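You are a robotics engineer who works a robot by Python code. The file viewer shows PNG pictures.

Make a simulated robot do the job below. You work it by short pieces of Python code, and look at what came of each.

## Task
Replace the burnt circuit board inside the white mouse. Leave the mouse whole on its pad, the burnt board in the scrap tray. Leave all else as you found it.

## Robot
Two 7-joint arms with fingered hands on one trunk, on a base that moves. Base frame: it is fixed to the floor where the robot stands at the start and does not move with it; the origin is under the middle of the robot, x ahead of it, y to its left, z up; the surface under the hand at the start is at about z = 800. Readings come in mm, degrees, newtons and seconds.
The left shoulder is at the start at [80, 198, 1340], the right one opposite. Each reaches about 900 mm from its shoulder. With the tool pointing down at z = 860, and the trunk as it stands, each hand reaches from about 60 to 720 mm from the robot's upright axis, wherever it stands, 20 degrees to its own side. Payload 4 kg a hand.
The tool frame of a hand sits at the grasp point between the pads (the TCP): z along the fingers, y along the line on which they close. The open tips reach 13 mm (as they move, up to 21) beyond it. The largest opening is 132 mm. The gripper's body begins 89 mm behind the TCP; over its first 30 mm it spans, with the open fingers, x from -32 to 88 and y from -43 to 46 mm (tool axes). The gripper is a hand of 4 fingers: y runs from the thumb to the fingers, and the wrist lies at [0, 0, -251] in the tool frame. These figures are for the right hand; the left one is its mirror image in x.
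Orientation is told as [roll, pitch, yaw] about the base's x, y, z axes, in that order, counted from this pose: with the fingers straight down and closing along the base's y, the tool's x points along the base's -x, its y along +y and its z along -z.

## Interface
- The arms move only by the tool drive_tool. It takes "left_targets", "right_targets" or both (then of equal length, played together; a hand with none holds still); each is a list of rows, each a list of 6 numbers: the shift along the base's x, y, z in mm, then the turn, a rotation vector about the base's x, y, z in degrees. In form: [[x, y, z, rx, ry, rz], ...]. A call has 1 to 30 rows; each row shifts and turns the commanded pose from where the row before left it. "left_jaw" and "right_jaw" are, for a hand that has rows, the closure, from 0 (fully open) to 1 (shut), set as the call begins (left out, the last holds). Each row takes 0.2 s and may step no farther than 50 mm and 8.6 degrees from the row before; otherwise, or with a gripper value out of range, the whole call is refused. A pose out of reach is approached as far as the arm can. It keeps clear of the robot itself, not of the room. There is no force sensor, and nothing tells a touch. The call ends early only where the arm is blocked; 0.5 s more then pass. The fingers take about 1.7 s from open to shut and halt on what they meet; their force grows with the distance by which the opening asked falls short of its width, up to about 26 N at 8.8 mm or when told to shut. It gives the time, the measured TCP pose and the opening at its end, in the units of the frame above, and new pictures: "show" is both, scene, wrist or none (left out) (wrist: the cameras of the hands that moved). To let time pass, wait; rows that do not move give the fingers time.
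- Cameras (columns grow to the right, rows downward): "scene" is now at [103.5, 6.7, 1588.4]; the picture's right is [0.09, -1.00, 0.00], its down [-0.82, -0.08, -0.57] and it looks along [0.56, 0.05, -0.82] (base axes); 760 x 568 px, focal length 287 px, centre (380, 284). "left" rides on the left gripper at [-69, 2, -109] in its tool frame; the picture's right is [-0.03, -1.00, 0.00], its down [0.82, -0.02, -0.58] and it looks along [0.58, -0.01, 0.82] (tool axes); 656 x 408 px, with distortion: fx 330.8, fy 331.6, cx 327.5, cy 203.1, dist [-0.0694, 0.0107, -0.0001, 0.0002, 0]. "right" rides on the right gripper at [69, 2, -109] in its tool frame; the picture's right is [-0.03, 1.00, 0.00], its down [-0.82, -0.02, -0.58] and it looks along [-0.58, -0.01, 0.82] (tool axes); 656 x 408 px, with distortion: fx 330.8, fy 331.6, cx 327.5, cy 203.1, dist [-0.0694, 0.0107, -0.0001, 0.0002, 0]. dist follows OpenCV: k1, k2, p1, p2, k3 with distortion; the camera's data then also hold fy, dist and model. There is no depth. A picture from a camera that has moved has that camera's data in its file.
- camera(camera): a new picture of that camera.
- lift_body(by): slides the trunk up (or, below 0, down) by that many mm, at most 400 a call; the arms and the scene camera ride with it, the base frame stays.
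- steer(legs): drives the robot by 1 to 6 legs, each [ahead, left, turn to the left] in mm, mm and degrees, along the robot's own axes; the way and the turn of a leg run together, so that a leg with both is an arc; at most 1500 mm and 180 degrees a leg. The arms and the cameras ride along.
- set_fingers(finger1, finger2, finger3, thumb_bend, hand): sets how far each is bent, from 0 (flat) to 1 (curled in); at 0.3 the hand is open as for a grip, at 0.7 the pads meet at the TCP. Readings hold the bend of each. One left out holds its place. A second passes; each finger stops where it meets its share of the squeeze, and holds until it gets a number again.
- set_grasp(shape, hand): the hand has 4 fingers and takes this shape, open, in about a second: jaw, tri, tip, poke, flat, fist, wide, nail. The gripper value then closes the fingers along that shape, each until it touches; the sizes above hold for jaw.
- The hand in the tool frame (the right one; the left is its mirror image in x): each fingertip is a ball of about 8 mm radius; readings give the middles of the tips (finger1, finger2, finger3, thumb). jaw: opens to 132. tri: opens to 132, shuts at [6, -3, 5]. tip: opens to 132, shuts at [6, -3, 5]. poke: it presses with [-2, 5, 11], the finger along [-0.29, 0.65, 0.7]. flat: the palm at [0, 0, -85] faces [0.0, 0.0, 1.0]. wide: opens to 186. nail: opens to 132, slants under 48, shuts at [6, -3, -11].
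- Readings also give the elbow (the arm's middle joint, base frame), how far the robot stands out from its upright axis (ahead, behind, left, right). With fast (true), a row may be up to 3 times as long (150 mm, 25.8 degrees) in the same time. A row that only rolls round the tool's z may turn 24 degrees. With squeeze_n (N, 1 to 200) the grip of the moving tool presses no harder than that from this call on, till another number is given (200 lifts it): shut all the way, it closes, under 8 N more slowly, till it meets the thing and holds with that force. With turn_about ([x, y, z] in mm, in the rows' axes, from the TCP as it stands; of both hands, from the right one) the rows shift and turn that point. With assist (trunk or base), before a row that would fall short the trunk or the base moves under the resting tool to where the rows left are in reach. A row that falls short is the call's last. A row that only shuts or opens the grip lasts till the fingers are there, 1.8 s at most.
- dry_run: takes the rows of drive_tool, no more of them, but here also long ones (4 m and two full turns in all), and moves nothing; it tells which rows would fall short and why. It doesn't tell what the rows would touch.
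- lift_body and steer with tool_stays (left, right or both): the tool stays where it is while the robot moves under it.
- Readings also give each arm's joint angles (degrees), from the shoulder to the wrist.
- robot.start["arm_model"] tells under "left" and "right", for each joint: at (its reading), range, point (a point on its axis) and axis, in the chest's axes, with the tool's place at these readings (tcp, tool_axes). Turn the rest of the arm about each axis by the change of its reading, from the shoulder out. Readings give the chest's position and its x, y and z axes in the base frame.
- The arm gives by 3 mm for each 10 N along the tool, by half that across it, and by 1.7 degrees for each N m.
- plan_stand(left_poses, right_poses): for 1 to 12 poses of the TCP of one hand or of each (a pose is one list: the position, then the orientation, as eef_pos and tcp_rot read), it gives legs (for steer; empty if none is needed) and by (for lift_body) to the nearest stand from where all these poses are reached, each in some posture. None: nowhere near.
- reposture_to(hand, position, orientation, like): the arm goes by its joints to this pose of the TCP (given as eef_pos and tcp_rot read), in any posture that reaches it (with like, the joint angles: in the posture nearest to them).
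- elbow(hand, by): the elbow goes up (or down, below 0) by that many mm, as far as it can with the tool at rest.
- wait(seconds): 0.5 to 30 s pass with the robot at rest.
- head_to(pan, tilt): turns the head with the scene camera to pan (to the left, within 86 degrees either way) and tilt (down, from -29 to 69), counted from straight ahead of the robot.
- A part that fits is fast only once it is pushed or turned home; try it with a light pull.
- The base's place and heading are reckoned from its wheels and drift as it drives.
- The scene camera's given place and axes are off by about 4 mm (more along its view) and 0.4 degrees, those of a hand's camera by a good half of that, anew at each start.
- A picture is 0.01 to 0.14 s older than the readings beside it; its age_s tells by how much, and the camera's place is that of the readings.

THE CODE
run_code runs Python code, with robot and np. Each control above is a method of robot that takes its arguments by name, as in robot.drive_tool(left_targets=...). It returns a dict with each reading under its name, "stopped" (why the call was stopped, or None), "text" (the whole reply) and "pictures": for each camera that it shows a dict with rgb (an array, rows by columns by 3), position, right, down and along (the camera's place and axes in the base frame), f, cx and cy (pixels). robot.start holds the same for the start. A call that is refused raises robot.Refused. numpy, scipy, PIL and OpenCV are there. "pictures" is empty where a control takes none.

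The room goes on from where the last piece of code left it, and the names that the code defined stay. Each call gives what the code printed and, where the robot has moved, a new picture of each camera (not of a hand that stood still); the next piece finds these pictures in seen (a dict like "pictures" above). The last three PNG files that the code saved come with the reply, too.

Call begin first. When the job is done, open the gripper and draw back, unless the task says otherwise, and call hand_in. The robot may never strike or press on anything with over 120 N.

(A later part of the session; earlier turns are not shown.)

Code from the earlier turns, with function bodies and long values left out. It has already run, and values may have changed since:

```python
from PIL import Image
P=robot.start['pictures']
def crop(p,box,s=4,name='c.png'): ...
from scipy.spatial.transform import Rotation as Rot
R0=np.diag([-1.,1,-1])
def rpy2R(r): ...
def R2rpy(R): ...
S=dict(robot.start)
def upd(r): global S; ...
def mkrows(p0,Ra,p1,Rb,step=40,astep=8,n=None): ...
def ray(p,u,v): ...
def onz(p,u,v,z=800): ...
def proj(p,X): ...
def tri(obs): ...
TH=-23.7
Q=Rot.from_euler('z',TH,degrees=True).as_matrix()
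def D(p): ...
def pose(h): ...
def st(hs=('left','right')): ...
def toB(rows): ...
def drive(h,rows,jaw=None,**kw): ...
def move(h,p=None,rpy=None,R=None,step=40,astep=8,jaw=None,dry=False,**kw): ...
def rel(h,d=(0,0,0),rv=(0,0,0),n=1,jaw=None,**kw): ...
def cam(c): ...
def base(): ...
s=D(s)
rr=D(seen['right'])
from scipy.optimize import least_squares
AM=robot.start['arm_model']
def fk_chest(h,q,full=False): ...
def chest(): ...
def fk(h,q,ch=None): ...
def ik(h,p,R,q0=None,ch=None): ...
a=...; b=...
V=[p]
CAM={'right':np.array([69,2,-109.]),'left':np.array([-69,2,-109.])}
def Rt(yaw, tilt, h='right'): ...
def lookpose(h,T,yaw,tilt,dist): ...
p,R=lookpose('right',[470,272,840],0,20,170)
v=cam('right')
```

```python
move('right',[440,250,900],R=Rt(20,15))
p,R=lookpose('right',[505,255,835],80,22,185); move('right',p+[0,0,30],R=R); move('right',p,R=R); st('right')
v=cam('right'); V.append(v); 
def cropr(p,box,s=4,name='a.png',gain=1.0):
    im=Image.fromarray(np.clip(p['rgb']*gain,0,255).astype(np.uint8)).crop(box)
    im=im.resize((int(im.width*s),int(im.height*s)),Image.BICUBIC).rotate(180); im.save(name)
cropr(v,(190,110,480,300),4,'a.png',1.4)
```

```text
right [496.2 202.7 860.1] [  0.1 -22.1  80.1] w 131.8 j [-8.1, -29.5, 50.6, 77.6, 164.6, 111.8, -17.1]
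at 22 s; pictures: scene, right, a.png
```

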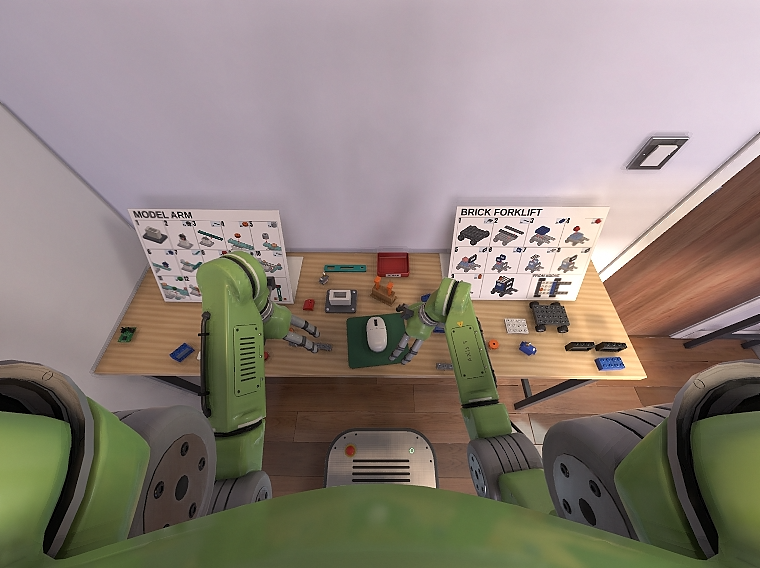

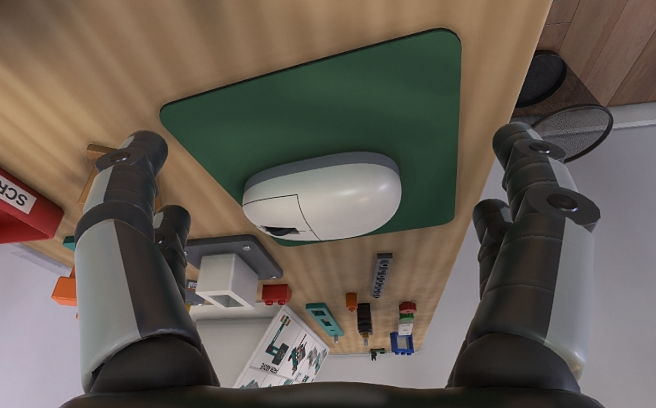

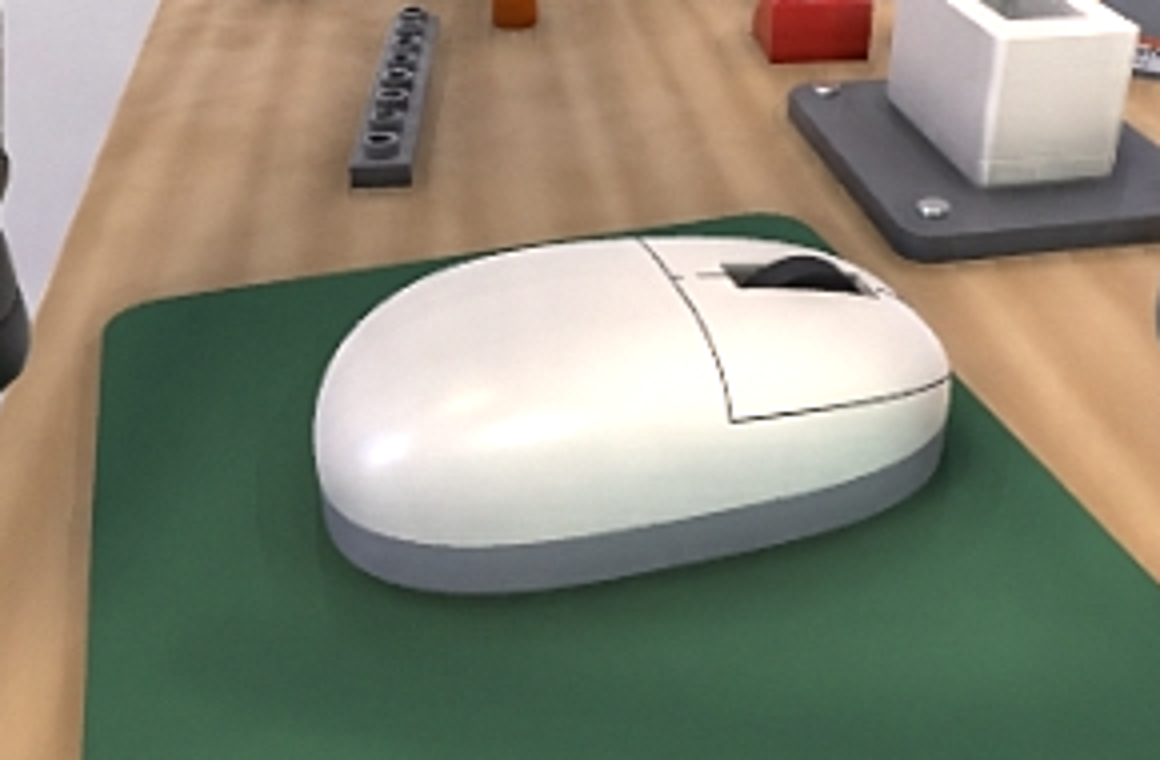

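```python
rel('right',[0,-10,70],n=2)
move('right',[450,100,950],[0,0,20])
for yaw in (90,180,225,270):
    q,e=ik('left',np.array([480,520,950]),rpy2R([0,0,yaw]),q0=[5,-50,80,80,117,151,-158+yaw]); print(yaw,q,e)
move('left',[460,500,960],[0,0,0])
rel('left',[0,0,0],[0,0,180],n=9)
st()
v=cam('left'); Image.fromarray(v['rgb']).rotate(180).resize((1312,816),Image.BICUBIC).save('a.png')
```

```text
90 [ 10.7 -38.5  72.5  76.4 123.8 143.  -66.3] 8.032288417669892e-05
180 [ 10.7 -38.6  72.5  76.4 123.8 143.   23.7] 8.028308742741564e-05
225 [ 10.7 -38.6  72.5  76.5 123.8 143.   68.7] 8.030061414693197e-05
270 [ 10.7 -38.6  72.5  76.5 123.8 143.  113.7] 8.033532165835831e-05
STOPPED: stopped in row 2 (left hand): the arm was blocked (arm near the robot's body); the commanded pose is now the measured one
!! stopped in row 2 (left hand): the arm was blocked (arm near the robot's body); the commanded pose is now the measured one
left [437.1 492.1 990.1] [  -0.1    0.4 -180. ] w 131.8 j [6.6, -48.3, 73.3, 90.8, 113.6, 155.2, 17.7]
right [449.4 102.5 950.5] [ 0.2  0.  20.2] w 131.8 j [-7.0, -42.1, 66.5, 86.5, 123.2, 144.0, 19.2]
at 28 s; pictures: scene, right, left, a.png
```

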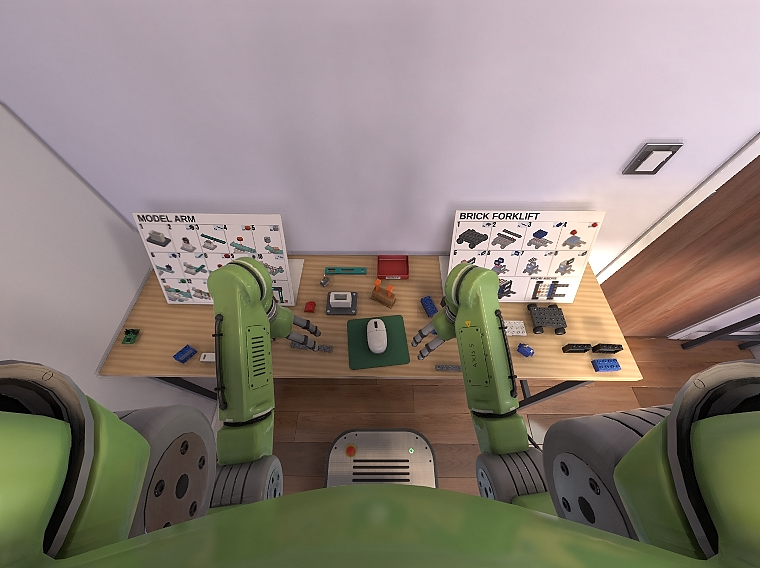

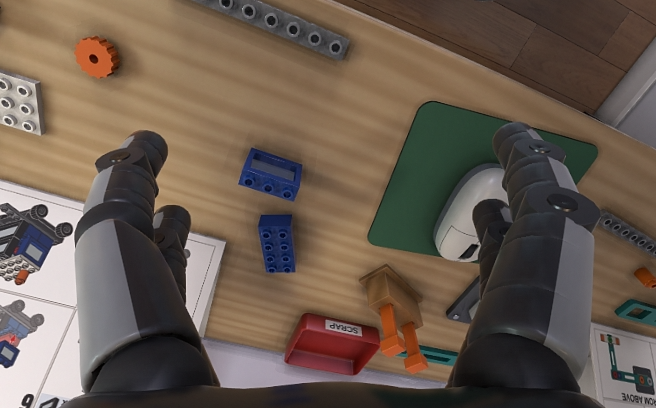

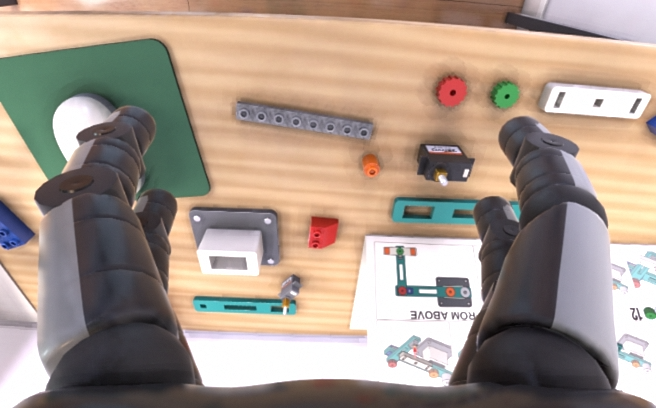

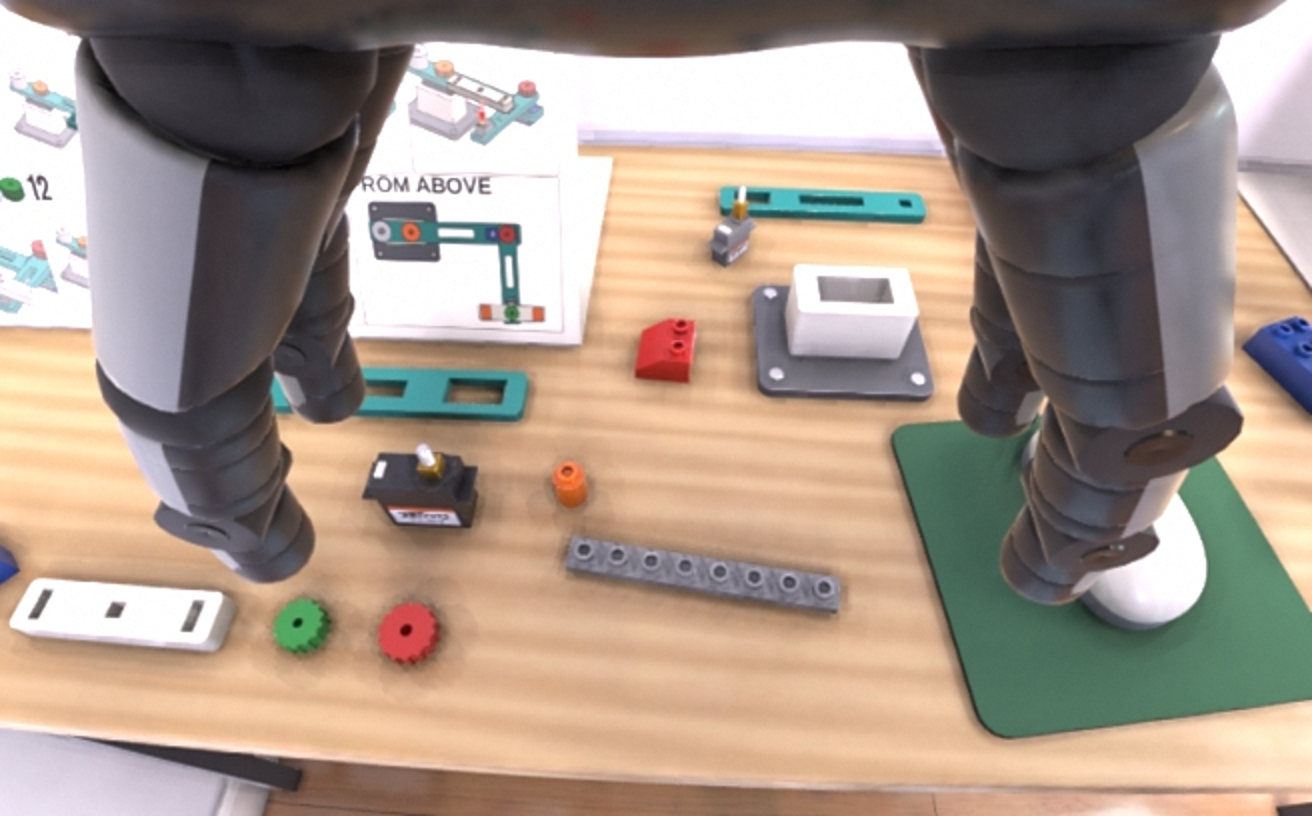

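```python
def RL(yaw,tilt):  # left hand; yaw = direction in which the camera looks
    return Rot.from_euler('z',yaw+180,degrees=True).as_matrix()@Rot.from_euler('y',tilt,degrees=True).as_matrix()@R0
def lookL(T,yaw,tilt,dist):
    R=RL(yaw,tilt); al=R@np.array([0.58,-0.01,0.82]); c=np.array(T)-al*dist
    return c-R@CAM['left'],R
p,R=lookL([510,290,840],-85,15,195); print(p,ik('left',p,R))
move('left',[490,420,950],R=RL(-40,5))
move('left',p+[0,0,25],R=R); move('left',p,R=R); st('left')
v=cam('left'); V.append(v); cropr(v,(190,100,480,290),4,'a.png',1.0)
```

```text
[505.2 345.6 877.8] (array([ -8.5, -25.5,  50.1,  75.9, 154.3, 119. , -24. ]), np.float64(0.0007484788864595171))
left [503.5 345.6 876.9] [ 0.3 15.3 95.3] w 131.8 j [-8.5, -26.9, 51.8, 74.3, 155.6, 117.2, -23.0]
at 33 s; pictures: scene, left, a.png
```

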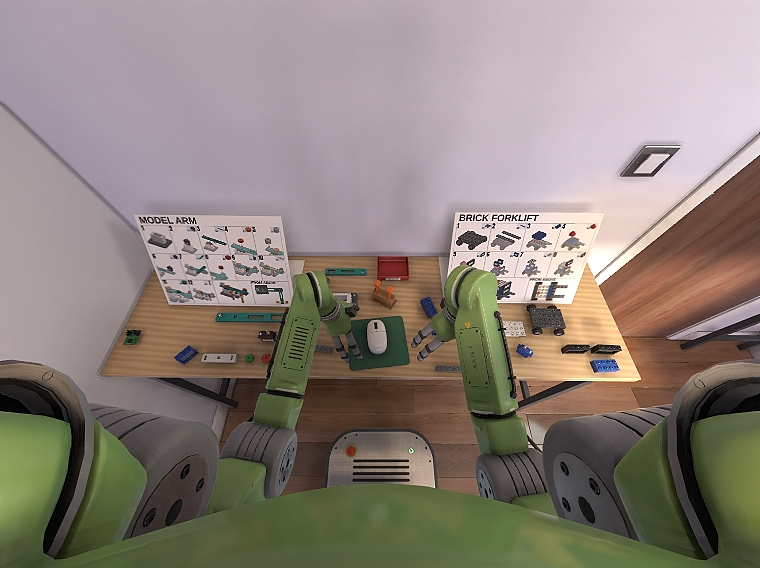

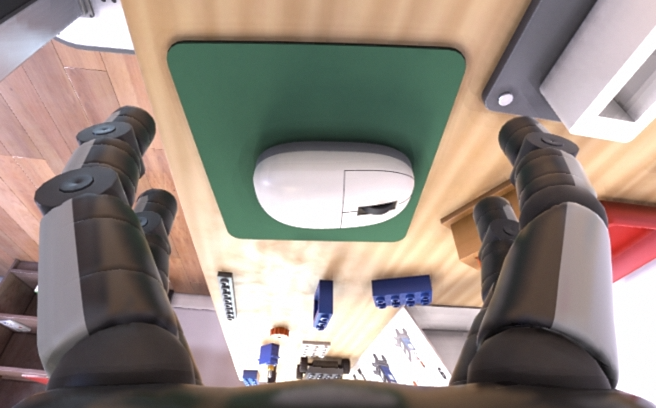

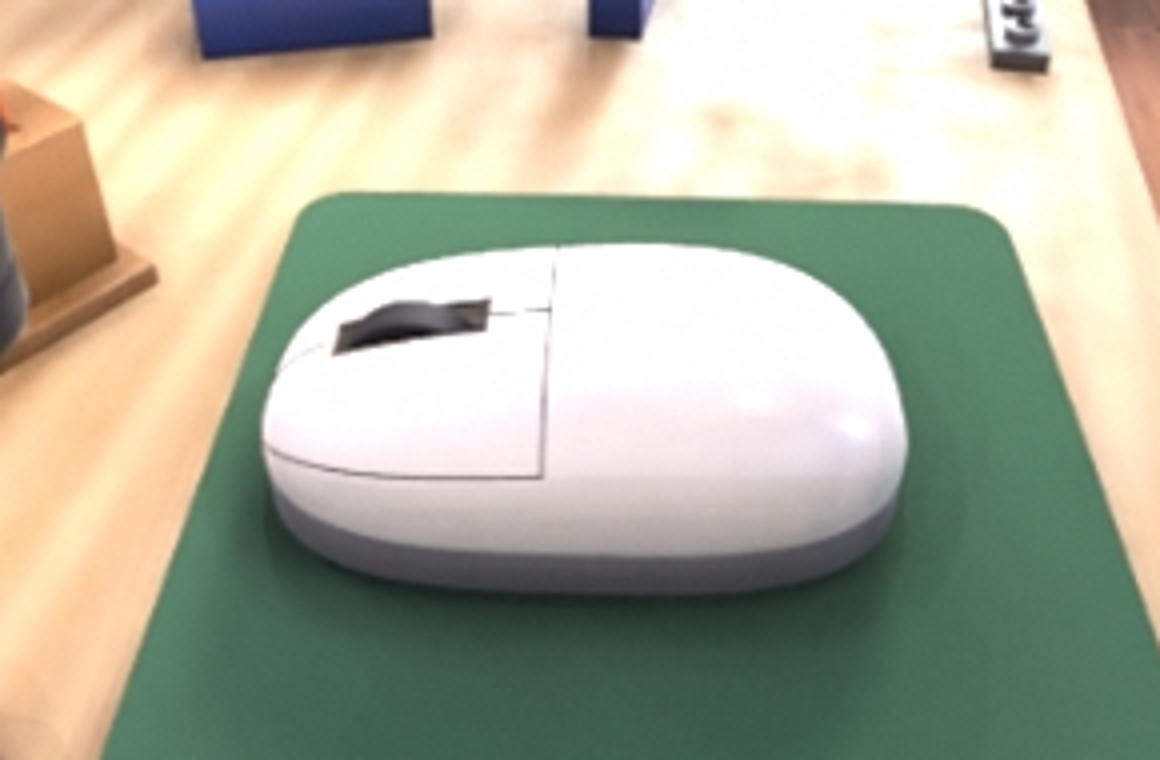

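```python
rel('left',[0,10,80],n=2)
move('left',[470,480,970],R=RL(0,0))
move('left',[470,520,970],R=RL(90,0))
st('left')
v=cam('left'); s=cam('scene')
s0=D(P['scene']); l0=D(P['left'])
print('can base',onz(s0,218,413,0), onz(l0,85,28,0), onz(l0,123,35,0),onz(l0,50,25,0))
print(tri([(s0,218,413),(l0,85,28)]))
crop(s,(90,290,230,390),7,'a.png')
```

```text
left [470.2 518.5 971.4] [ -0.3  -0.1 -90. ] w 131.8 j [11.1, -33.2, 59.6, 87.8, 116.3, 152.3, 105.9]
can base [-61.3 913.9  -0. ] [-77.1 916.6   0. ] [-50.9 804.1   0. ] [-111.1 1020.1    0. ]
(array([-56.1, 885. ,  54.2]), [[-0.1, -0.1], [0.2, 0.1]])
at 39 s; pictures: scene, left, a.png
```

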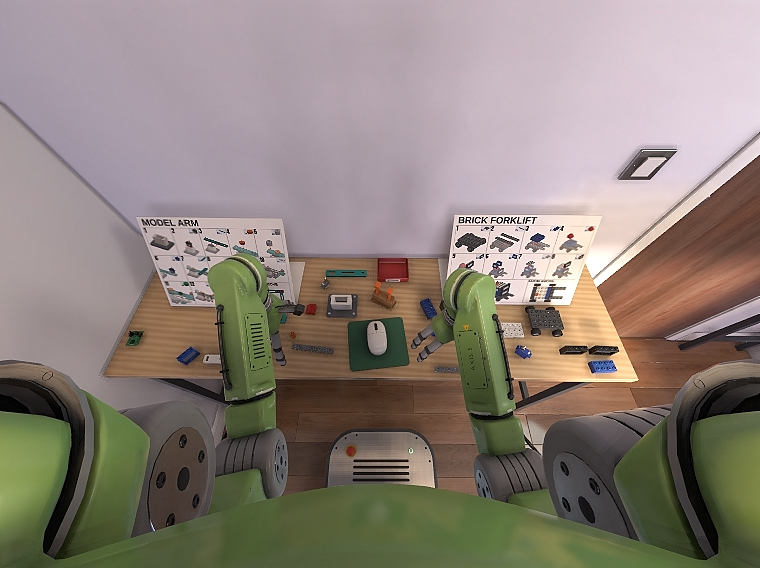

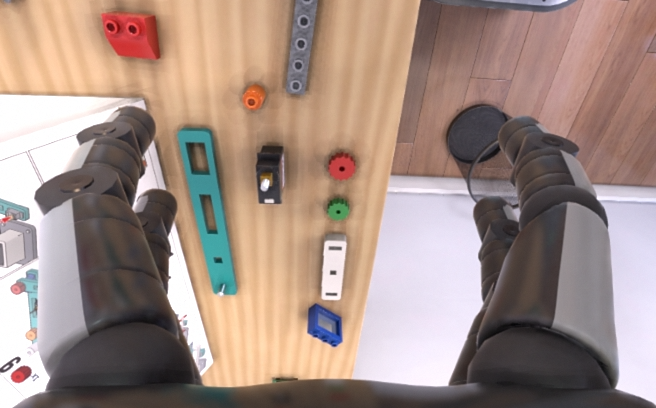

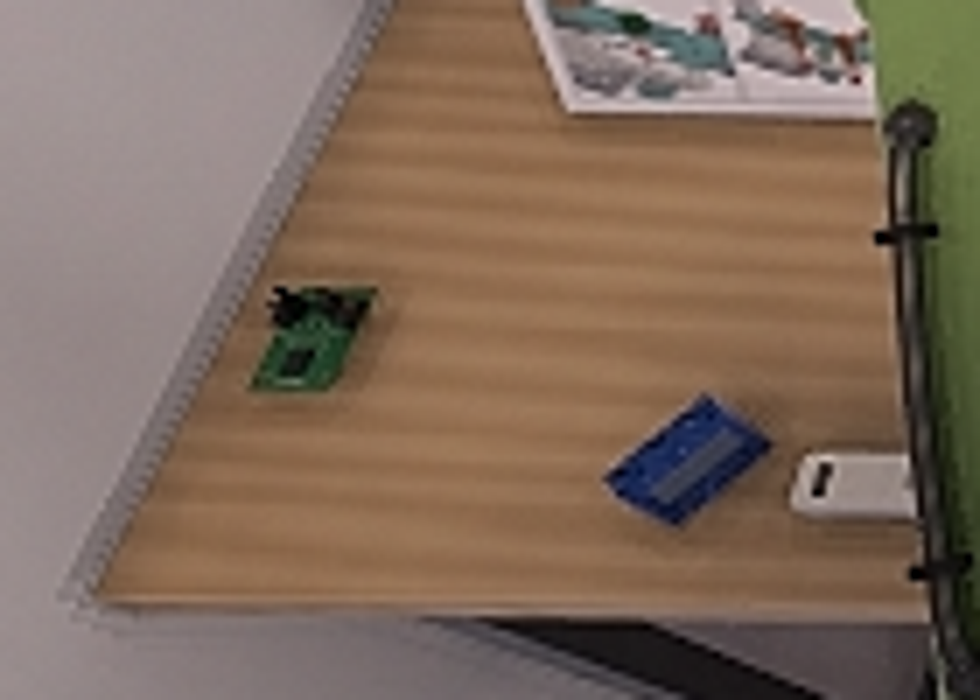

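```python
move('right',[440,100,980],[0,0,0])
r=upd(robot.steer(legs=[[30,160,0]])); print(base(),S['stands out']); st()
s=D(r['pictures']['scene'])
p,R=np.array([510,900,930.]),RL(90,0)
print(ik('left',p,R))
print(ik('left',np.array([525,1030,810.]),R))
move('left',p,R=R); st('left')
v=cam('left'); B=[v]
```

```text
(np.float64(115.04458555304971), np.float64(424.3286972795112), -0.3000000000000007) [466.0, 275.0, 309.0, 275.0]
left [501.1 679.8 971.1] [  0.2   0.  -90. ] w 131.8 j [11.0, -33.1, 58.9, 88.5, 116.7, 151.7, 106.3]
right [473.2 259.6 978.7] [ 0.  -0.1  0.3] w 131.8 j [-6.8, -41.4, 63.5, 92.2, 117.0, 151.6, 33.1]
(array([ 42. ,  -7.1,  46.2,  67.2, 129.6, 135. ,  88.1]), np.float64(0.00021081311580195178))
(array([ 51.7,  33.1,   9.3,  34.8, 152.5,  92.2, 101.4]), np.float64(0.001282144871497606))
left [511.6 899.2 929.5] [  0.1  -0.1 -90. ] w 131.8 j [42.0, -6.7, 45.9, 66.6, 130.1, 134.3, 88.6]
at 44 s; pictures: scene, right, left
```

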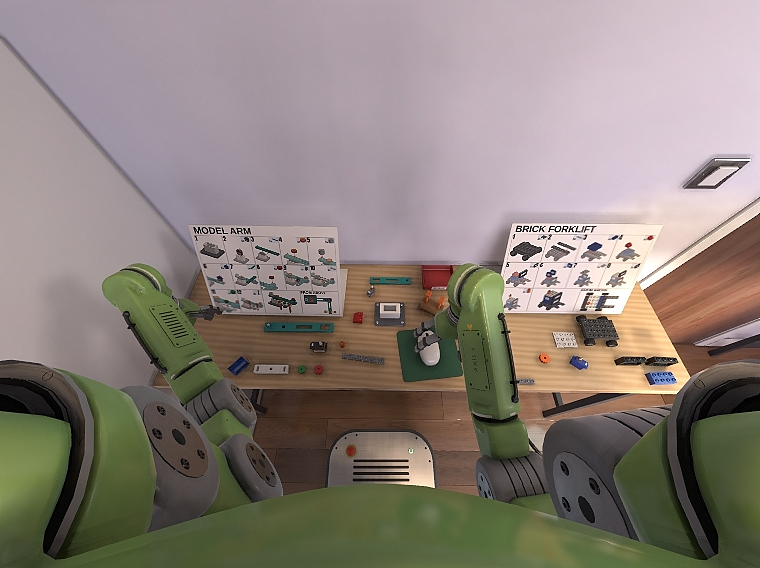

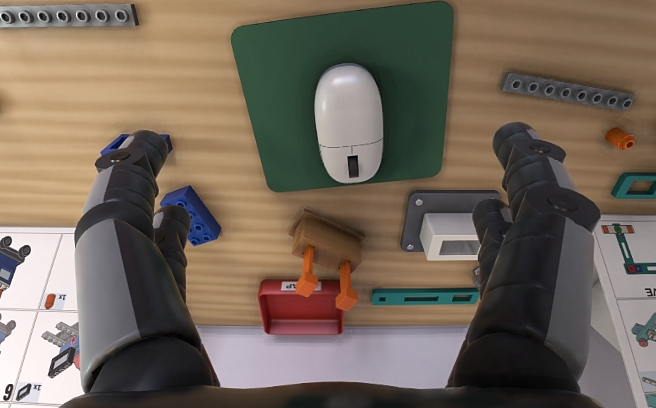

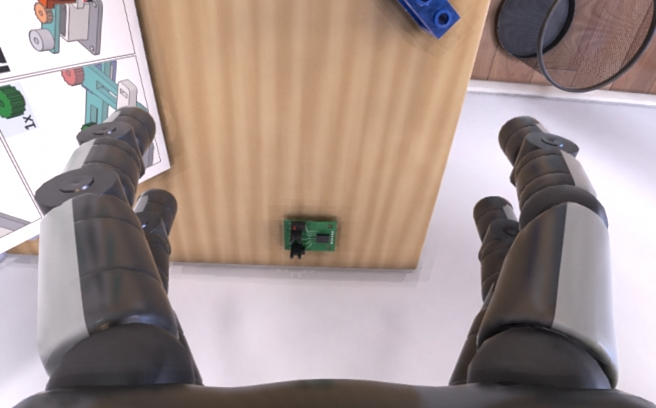

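```python
v=B[0]
print('board',onz(v,310,235),'desk end',onz(v,300,268),onz(v,415,269),'wall/floor',onz(v,520,86,0),onz(v,520,97,80))
move('left',[525,975,850],R=RL(90,0)); st('left')
v=cam('left'); B.append(v); cropr(v,(240,140,420,280),6,'a.png')
```

```text
board [ 526.5 1036.5  800. ] desk end [ 537.1 1081.3  800. ] [ 418.  1080.4  800. ] wall/floor [-100.5 1097.     0. ] [ -64.2 1108.5   80. ]
left [523.9 973.8 849.6] [ -0.2  -0.1 -90. ] w 131.8 j [47.7, 13.5, 25.7, 52.4, 143.5, 111.8, 96.3]
at 45 s; pictures: scene, left, a.png
```

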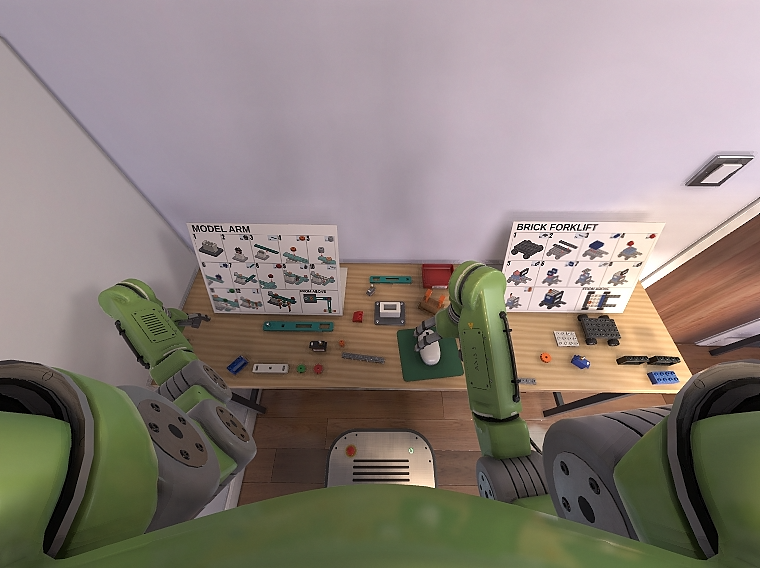

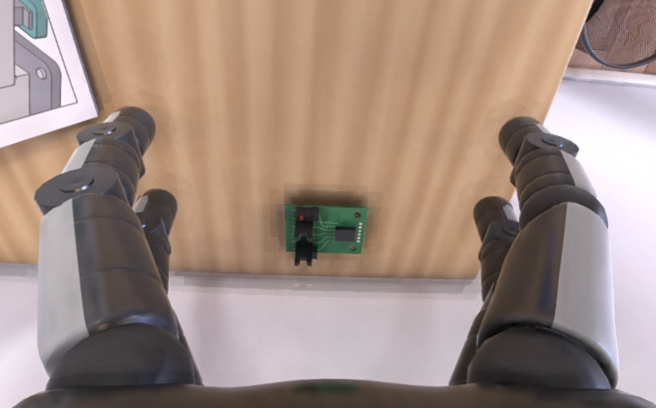

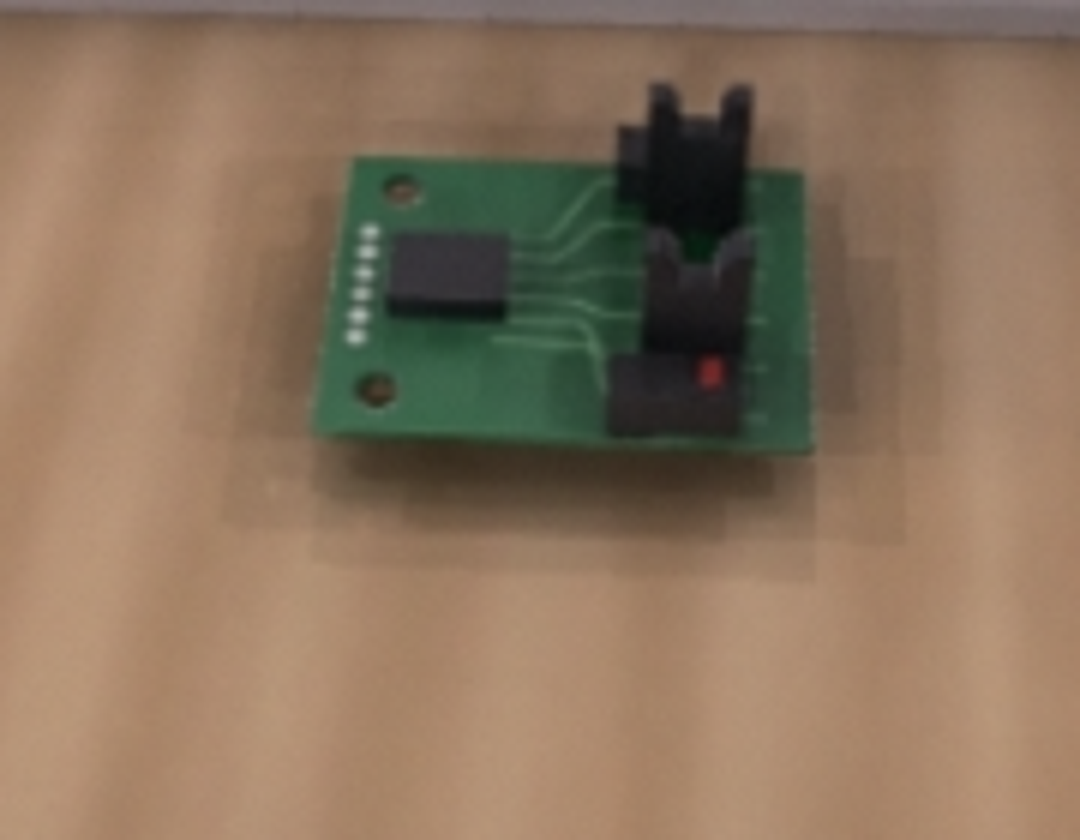

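```python
p,R=lookL([527,1030,812],90,22,150); print(p,ik('left',p,R))
move('left',p,R=R); st('left')
v=cam('left'); B.append(v); cropr(v,(240,140,420,280),6,'a.png',1.3)
```

```text
[ 526.5 1008.1  818.2] (array([ 42.2,   8.3,  20.2,  58.6, 137.8,  86.4, 116.1]), np.float64(0.00017812520819543795))
left [ 526.8 1008.3  820.2] [  0.1  22.  -89.8] w 131.8 j [42.1, 8.5, 19.6, 59.2, 137.7, 86.7, 116.2]
at 46 s; pictures: scene, left, a.png
```

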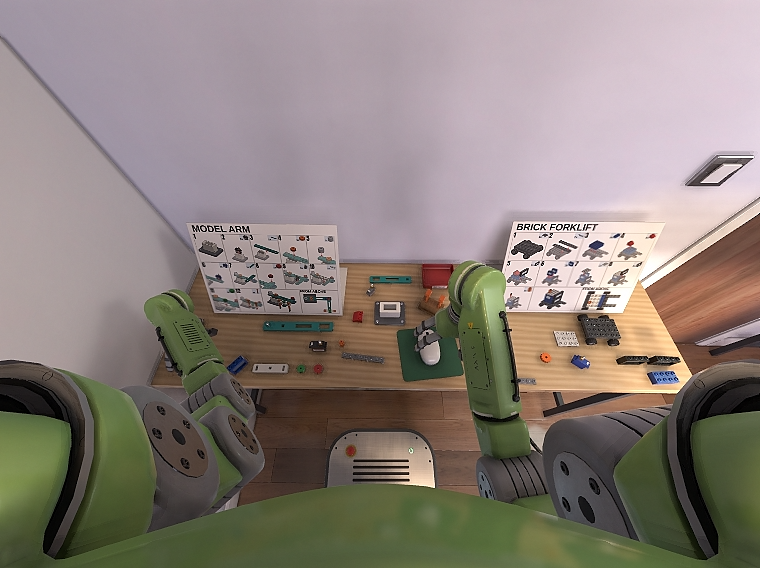

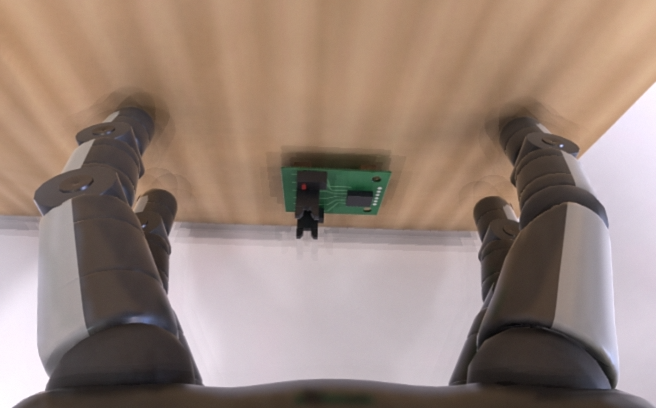

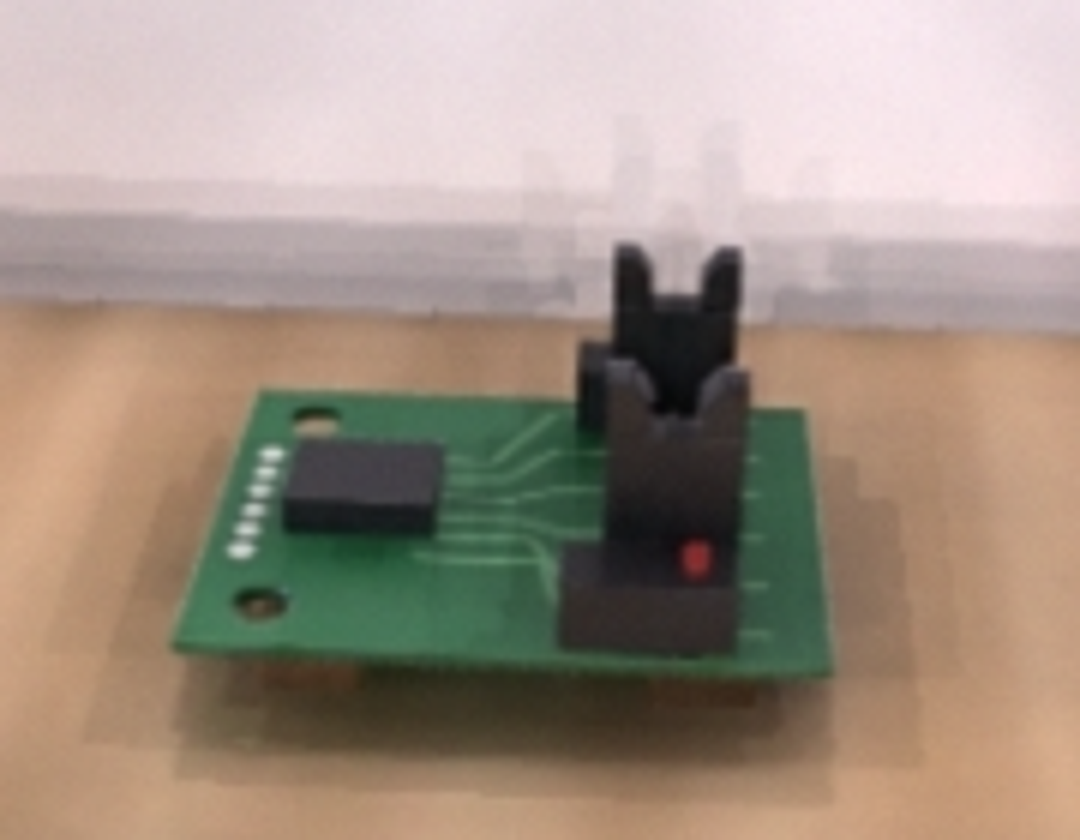

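```python
rel('left',[0,-5,25])
def uv(box,s,x,y): # pixel of a rotated crop -> picture pixel
    return box[2]-(x+0.5)/s-0.5, box[3]-(y+0.5)/s-0.5
bx=(240,140,420,280)
pts={'rearFar':((354,157),(261,390)),'rearNear':((313,431),(172,646)),'frontFar':((805,173),(806,409)),'frontNear':((814,449),(832,668)),
'holeFar':((401,189),(317,420)),'holeNear':((375,388),(260,603)),'red':((711,368),(696,550)),'forkFarL':((650,86),(617,245)),'forkFarR':((753,88),(742,248)),'forkNearL':((646,243),(608,378)),'forkNearR':((752,246),(749,386))}
for k,(a,b) in pts.items(): print(k,tri([(B[1],*uv(bx,6,*a)),(B[2],*uv(bx,6,*b))]))
cropr(B[2],(270,145,400,200),9,'a.png',1.8)
p,R=lookL([527,1036,812],50,12,165); print(p,ik('left',p,R))
```

```text
rearFar (array([ 501.7, 1049.5,  807.5]), [[-0.1, -0.0], [0.1, 0.0]])
rearNear (array([ 500.8, 1013.8,  807.5]), [[0.1, -0.0], [-0.1, 0.0]])
frontFar (array([ 548.7, 1048.3,  807.5]), [[0.3, 0.0], [-0.5, 0.0]])
frontNear (array([ 547.7, 1012.7,  807.9]), [[0.6, 0.0], [-0.8, -0.0]])
holeFar (array([ 507. , 1045.4,  807.1]), [[-0.2, 0.0], [0.2, 0.0]])
holeNear (array([ 506.3, 1019. ,  807.6]), [[0.0, -0.0], [-0.1, 0.0]])
red (array([ 537.8, 1016.4,  815.1]), [[0.3, -0.0], [-0.5, 0.0]])
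forkFarL (array([ 531.9, 1041.7,  825.9]), [[0.2, -0.0], [-0.2, 0.0]])
forkFarR (array([ 541.7, 1041.7,  825.8]), [[0.3, -0.0], [-0.4, 0.0]])
forkNearL (array([ 531.4, 1022.5,  825.2]), [[0.4, -0.0], [-0.6, 0.0]])
forkNearR (array([ 541.1, 1023. ,  824.5]), [[0.1, -0.0], [-0.2, 0.0]])
[ 506.4 1012.   832.2] (array([ 52.2,   7.1,  24.9,  58.7, 152.1,  94.1,  60. ]), np.float64(0.00027756043543443806))
at 47 s; pictures: scene, left, a.png
```

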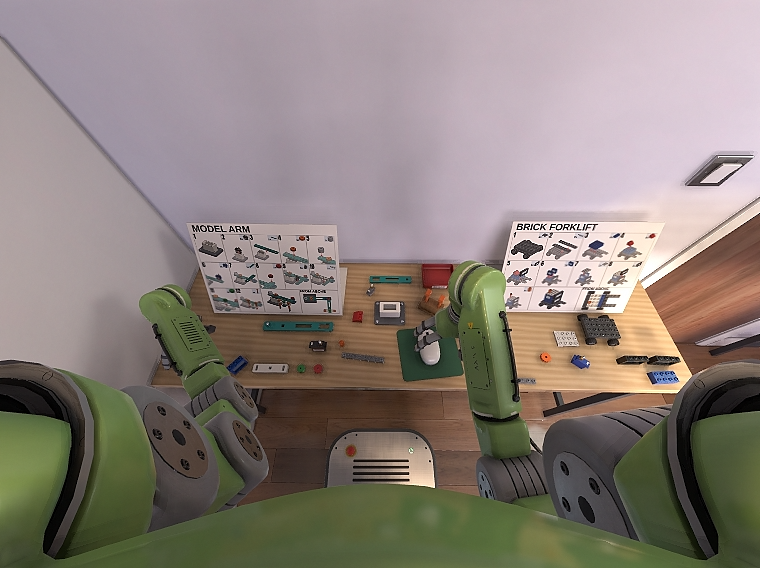

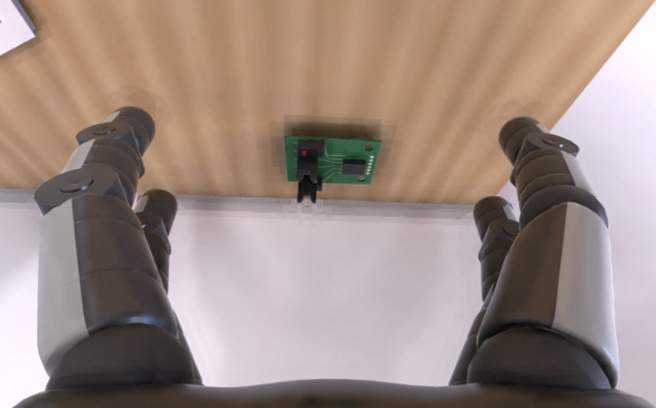

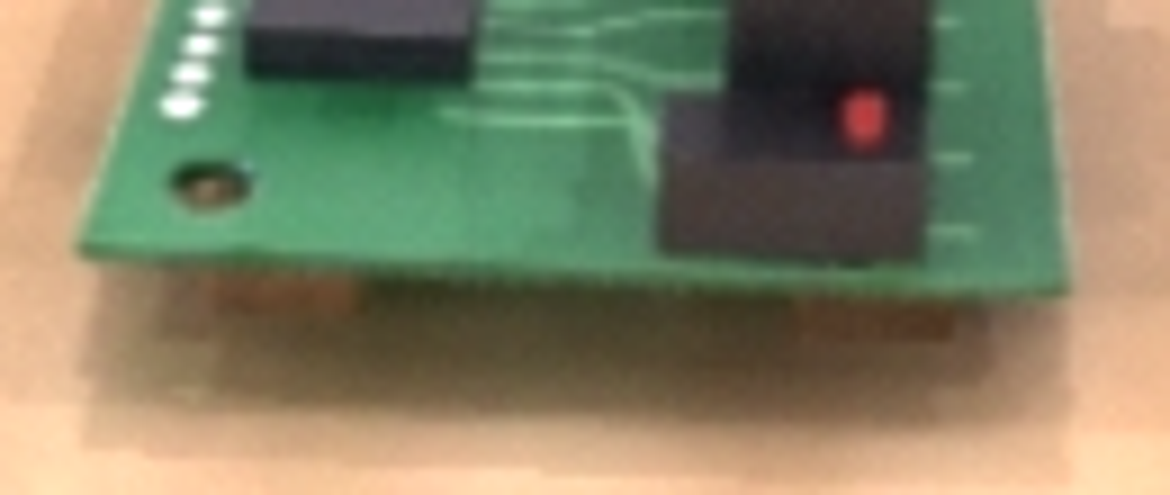

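```python
move('left',[510,930,940],R=RL(90,0))
move('left',[490,620,950],R=RL(0,0))
move('right',[490,200,950],[0,0,0])
st()
FT={}
for sh in ('jaw','tri','tip','nail'):
    upd(robot.set_grasp(shape=sh,hand='right'))
    for j in (0,0.5,0.7,0.85,0.93,1.0):
        r=rel('right',jaw=j,squeeze_n=5 if j==1 else 200)
        print(sh,j,S['right_gripper_width'],S['right_fingertips'],S['right_bend'])
        if j==0.85: FT[sh]=cam('right')['rgb']
upd(robot.set_grasp(shape='jaw',hand='right'))
Image.fromarray(np.vstack([np.hstack([FT['jaw'],FT['tri']]),np.hstack([FT['tip'],FT['nail']])])).save('a.png')
```

```text
left [490.4 619.4 953.2] [ -0.1  -0.2 179.9] w 131.8 j [0.1, -39.8, 63.1, 86.3, 124.7, 141.6, 35.1]
right [488.4 201.7 950.1] [ 0.1 -0.1  0.2] w 131.8 j [4.3, -37.2, 59.0, 88.7, 124.0, 142.9, 28.9]
jaw 0 131.8 [[17.3, 74.1, 5.0], [-18.3, 74.1, 5.2], [-17.6, -74.5, 5.1], [18.4, -73.5, 3.8]] [0.3, 0.3, 0.3, 0.3]
jaw 0.5 65.7 [[18.2, 39.7, 5.2], [-18.1, 39.7, 5.4], [-17.8, -40.4, 5.4], [17.6, -40.9, 4.8]] [0.5, 0.5, 0.5, 0.5]
jaw 0.7 33.7 [[18.4, 18.9, 2.3], [-18.0, 19.2, 3.9], [-18.1, -19.4, 3.4], [18.9, -21.3, 3.7]] [0.64, 0.64, 0.64, 0.6]
jaw 0.85 18.9 [[18.5, 12.0, 4.9], [-17.6, 13.4, 4.6], [-18.4, -13.3, 4.4], [18.1, -16.5, 4.7]] [0.67, 0.67, 0.67, 0.64]
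jaw 0.93 7.8 [[17.9, 12.2, 4.7], [-18.1, 12.3, 5.0], [-17.8, -11.9, 4.4], [18.1, -13.5, 5.3]] [0.67, 0.67, 0.67, 0.67]
jaw 1.0 0.2 [[18.6, 5.8, 4.6], [-18.9, 5.7, 4.6], [-18.4, -5.9, 5.0], [18.2, -5.7, 4.9]] [0.71, 0.71, 0.71, 0.7]
tri 0 131.5 [[17.4, 74.0, 5.4], [-18.3, 74.1, 4.8], [-18.1, -73.7, 5.3], [17.7, -74.4, 4.5]] [0.3, 0.3, 0.3, 0.3]
tri 0.5 66.3 [[18.0, 41.2, 5.2], [-17.9, 39.7, 5.4], [-17.9, -39.9, 5.3], [17.5, -40.8, 6.1]] [0.5, 0.5, 0.5, 0.5]
tri 0.7 39.8 [[18.4, 28.2, 4.3], [-18.5, 28.3, 4.9], [-18.8, -27.3, 4.8], [18.4, -28.0, 5.1]] [0.58, 0.58, 0.58, 0.58]
tri 0.85 21.2 [[18.3, 15.7, 4.2], [-18.1, 14.4, 3.9], [-17.9, -15.2, 3.4], [18.1, -17.2, 4.1]] [0.66, 0.66, 0.66, 0.63]
tri 0.93 8.7 [[17.8, 12.5, 4.5], [-17.6, 11.5, 5.0], [-18.2, -12.3, 6.0], [18.6, -12.8, 5.0]] [0.68, 0.68, 0.68, 0.67]
tri 1.0 0.0 [[18.2, 5.5, 4.7], [-18.6, 5.3, 4.7], [-17.7, -6.3, 4.2], [18.6, -6.0, 4.7]] [0.71, 0.71, 0.71, 0.7]
tip 0 132.2 [[17.9, 73.9, 4.4], [-17.6, 73.3, 4.5], [-17.5, -73.7, 5.1], [18.1, -75.1, 4.8]] [0.3, 0.3, 0.3, 0.3]
tip 0.5 66.3 [[18.0, 41.0, 4.8], [-17.9, 40.7, 5.2], [-17.9, -41.1, 4.4], [18.1, -42.5, 5.3]] [0.5, 0.5, 0.5, 0.5]
tip 0.7 36.8 [[18.6, 22.4, 4.7], [-18.2, 24.4, 5.0], [-17.7, -24.4, 4.6], [17.4, -25.4, 4.7]] [0.61, 0.61, 0.61, 0.59]
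tip 0.85 20.5 [[18.0, 16.4, 4.2], [-18.5, 15.6, 4.0], [-17.8, -15.9, 4.5], [17.7, -17.3, 4.8]] [0.65, 0.66, 0.66, 0.64]
tip 0.93 8.5 [[18.2, 12.4, 5.1], [-17.6, 11.7, 5.0], [-17.5, -11.7, 4.7], [17.8, -12.1, 5.1]] [0.67, 0.67, 0.67, 0.67]
tip 1.0 0.0 [[18.2, 5.9, 6.2], [-18.3, 5.7, 5.4], [-17.8, -5.8, 5.6], [17.2, -6.7, 5.5]] [0.71, 0.71, 0.71, 0.7]
nail 0 130.9 [[17.9, 73.0, 4.4], [-18.3, 74.3, 4.0], [-18.1, -73.8, 5.4], [17.9, -73.6, 5.0]] [0.3, 0.3, 0.3, 0.3]
nail 0.5 66.4 [[18.0, 34.7, 1.1], [-17.6, 35.2, 0.2], [-18.0, -35.0, 1.8], [18.4, -37.1, 2.5]] [0.55, 0.55, 0.55, 0.47]
nail 0.7 39.7 [[17.9, 27.7, -10.9], [-17.8, 28.3, -11.1], [-18.0, -28.5, -11.6], [17.4, -29.1, -9.9]] [0.62, 0.62, 0.62, 0.47]
nail 0.85 18.2 [[17.6, 16.0, -11.3], [-18.4, 16.1, -10.5], [-17.7, -16.2, -11.6], [17.9, -18.0, -10.5]] [0.71, 0.71, 0.71, 0.54]
nail 0.93 8.2 [[17.4, 9.9, -12.7], [-18.2, 9.8, -12.2], [-17.7, -9.8, -12.1], [18.4, -11.4, -12.2]] [0.74, 0.74, 0.74, 0.58]
nail 1.0 0.0 [[18.4, 6.4, -11.4], [-18.6, 5.2, -10.7], [-18.0, -6.4, -11.1], [17.7, -7.0, -11.1]] [0.75, 0.75, 0.75, 0.86]
at 84 s; pictures: scene, right, left, a.png
```

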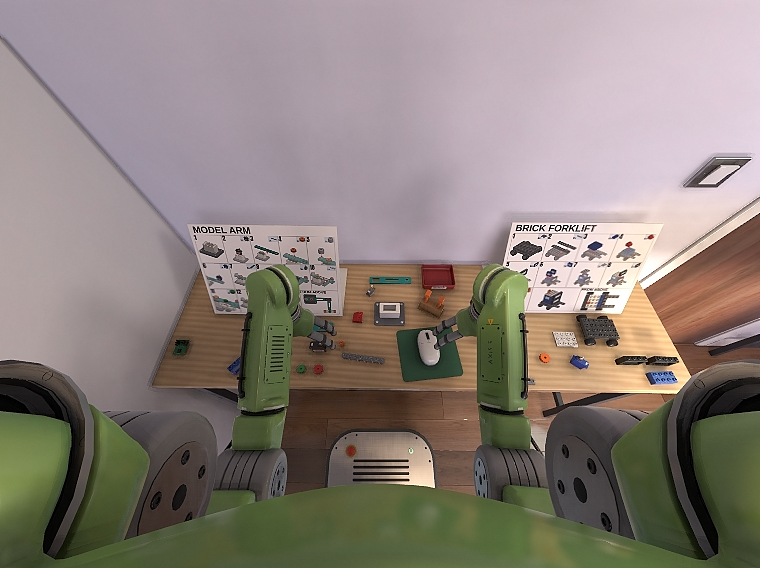

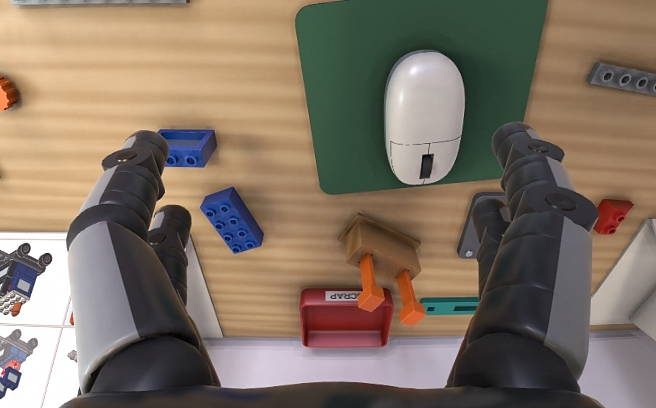

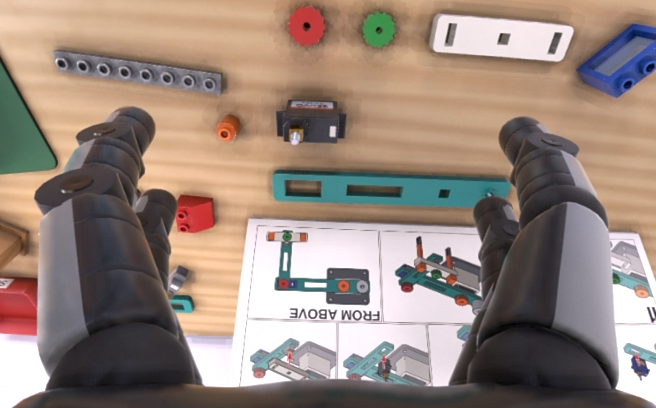

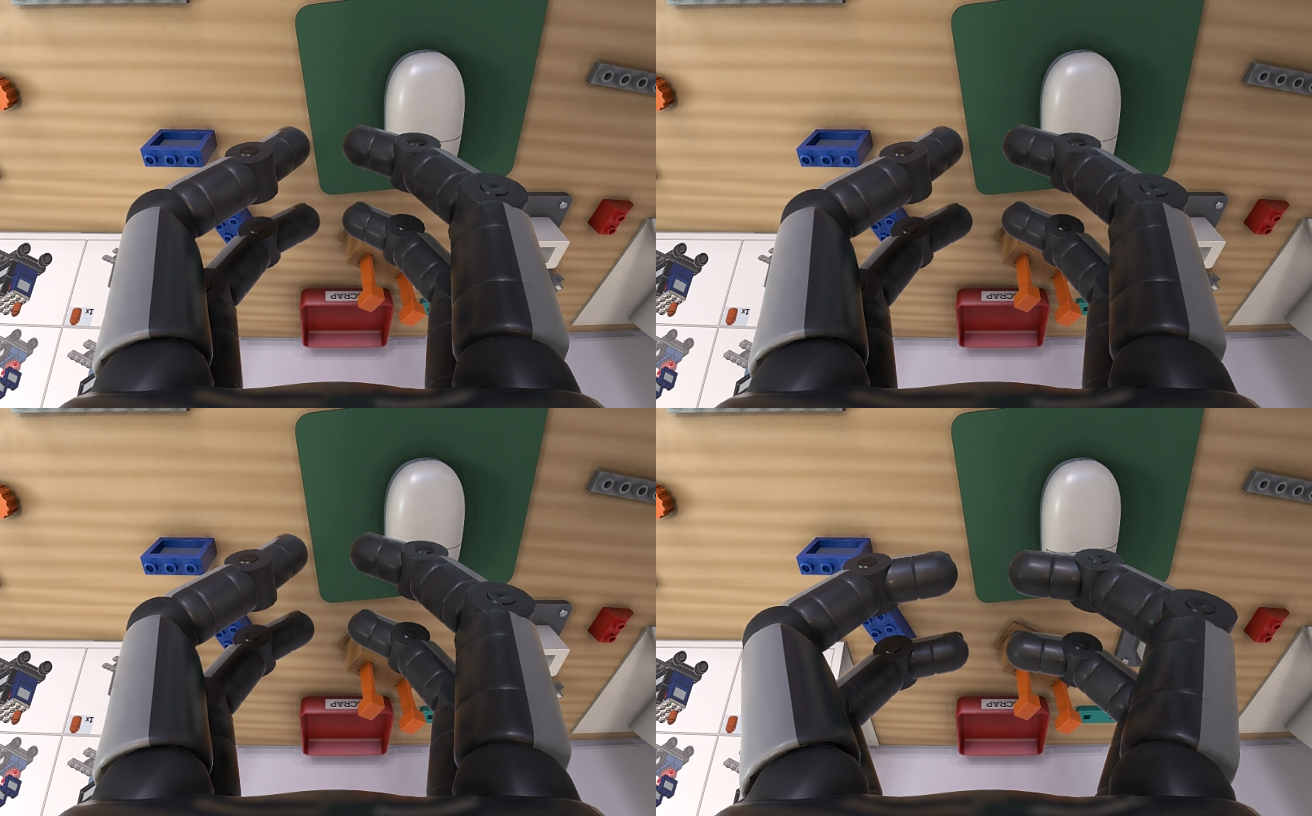

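```python
M=[]
move('right',[500,272,890],[0,0,0]); M.append(cam('right'))
move('right',[545,272,900],[0,22,0]); M.append(cam('right')); st('right')
move('right',[500,250,900],[0,0,30])
p,R=lookpose('right',[505,255,840],80,20,185); move('right',p+[0,0,15],R=R); M.append(cam('right')); st('right')
bxs=[(220,40,440,260),(220,60,440,330),(200,90,460,290)]
for m,b,n in zip(M,bxs,'abc'): cropr(m,b,4,n+'.png',1.3)
```

```text
right [542.2 273.1 900.3] [-0.3 22.  -0.1] w 131.5 j [-6.6, -4.1, 51.2, 46.8, 115.4, 155.9, 29.9]
right [495.9 205.1 881.3] [ -0.2 -20.4  80.4] w 131.5 j [20.3, -33.5, 53.0, 77.0, 157.1, 124.0, -51.4]
at 90 s; pictures: scene, right, a.png, b.png, c.png
```

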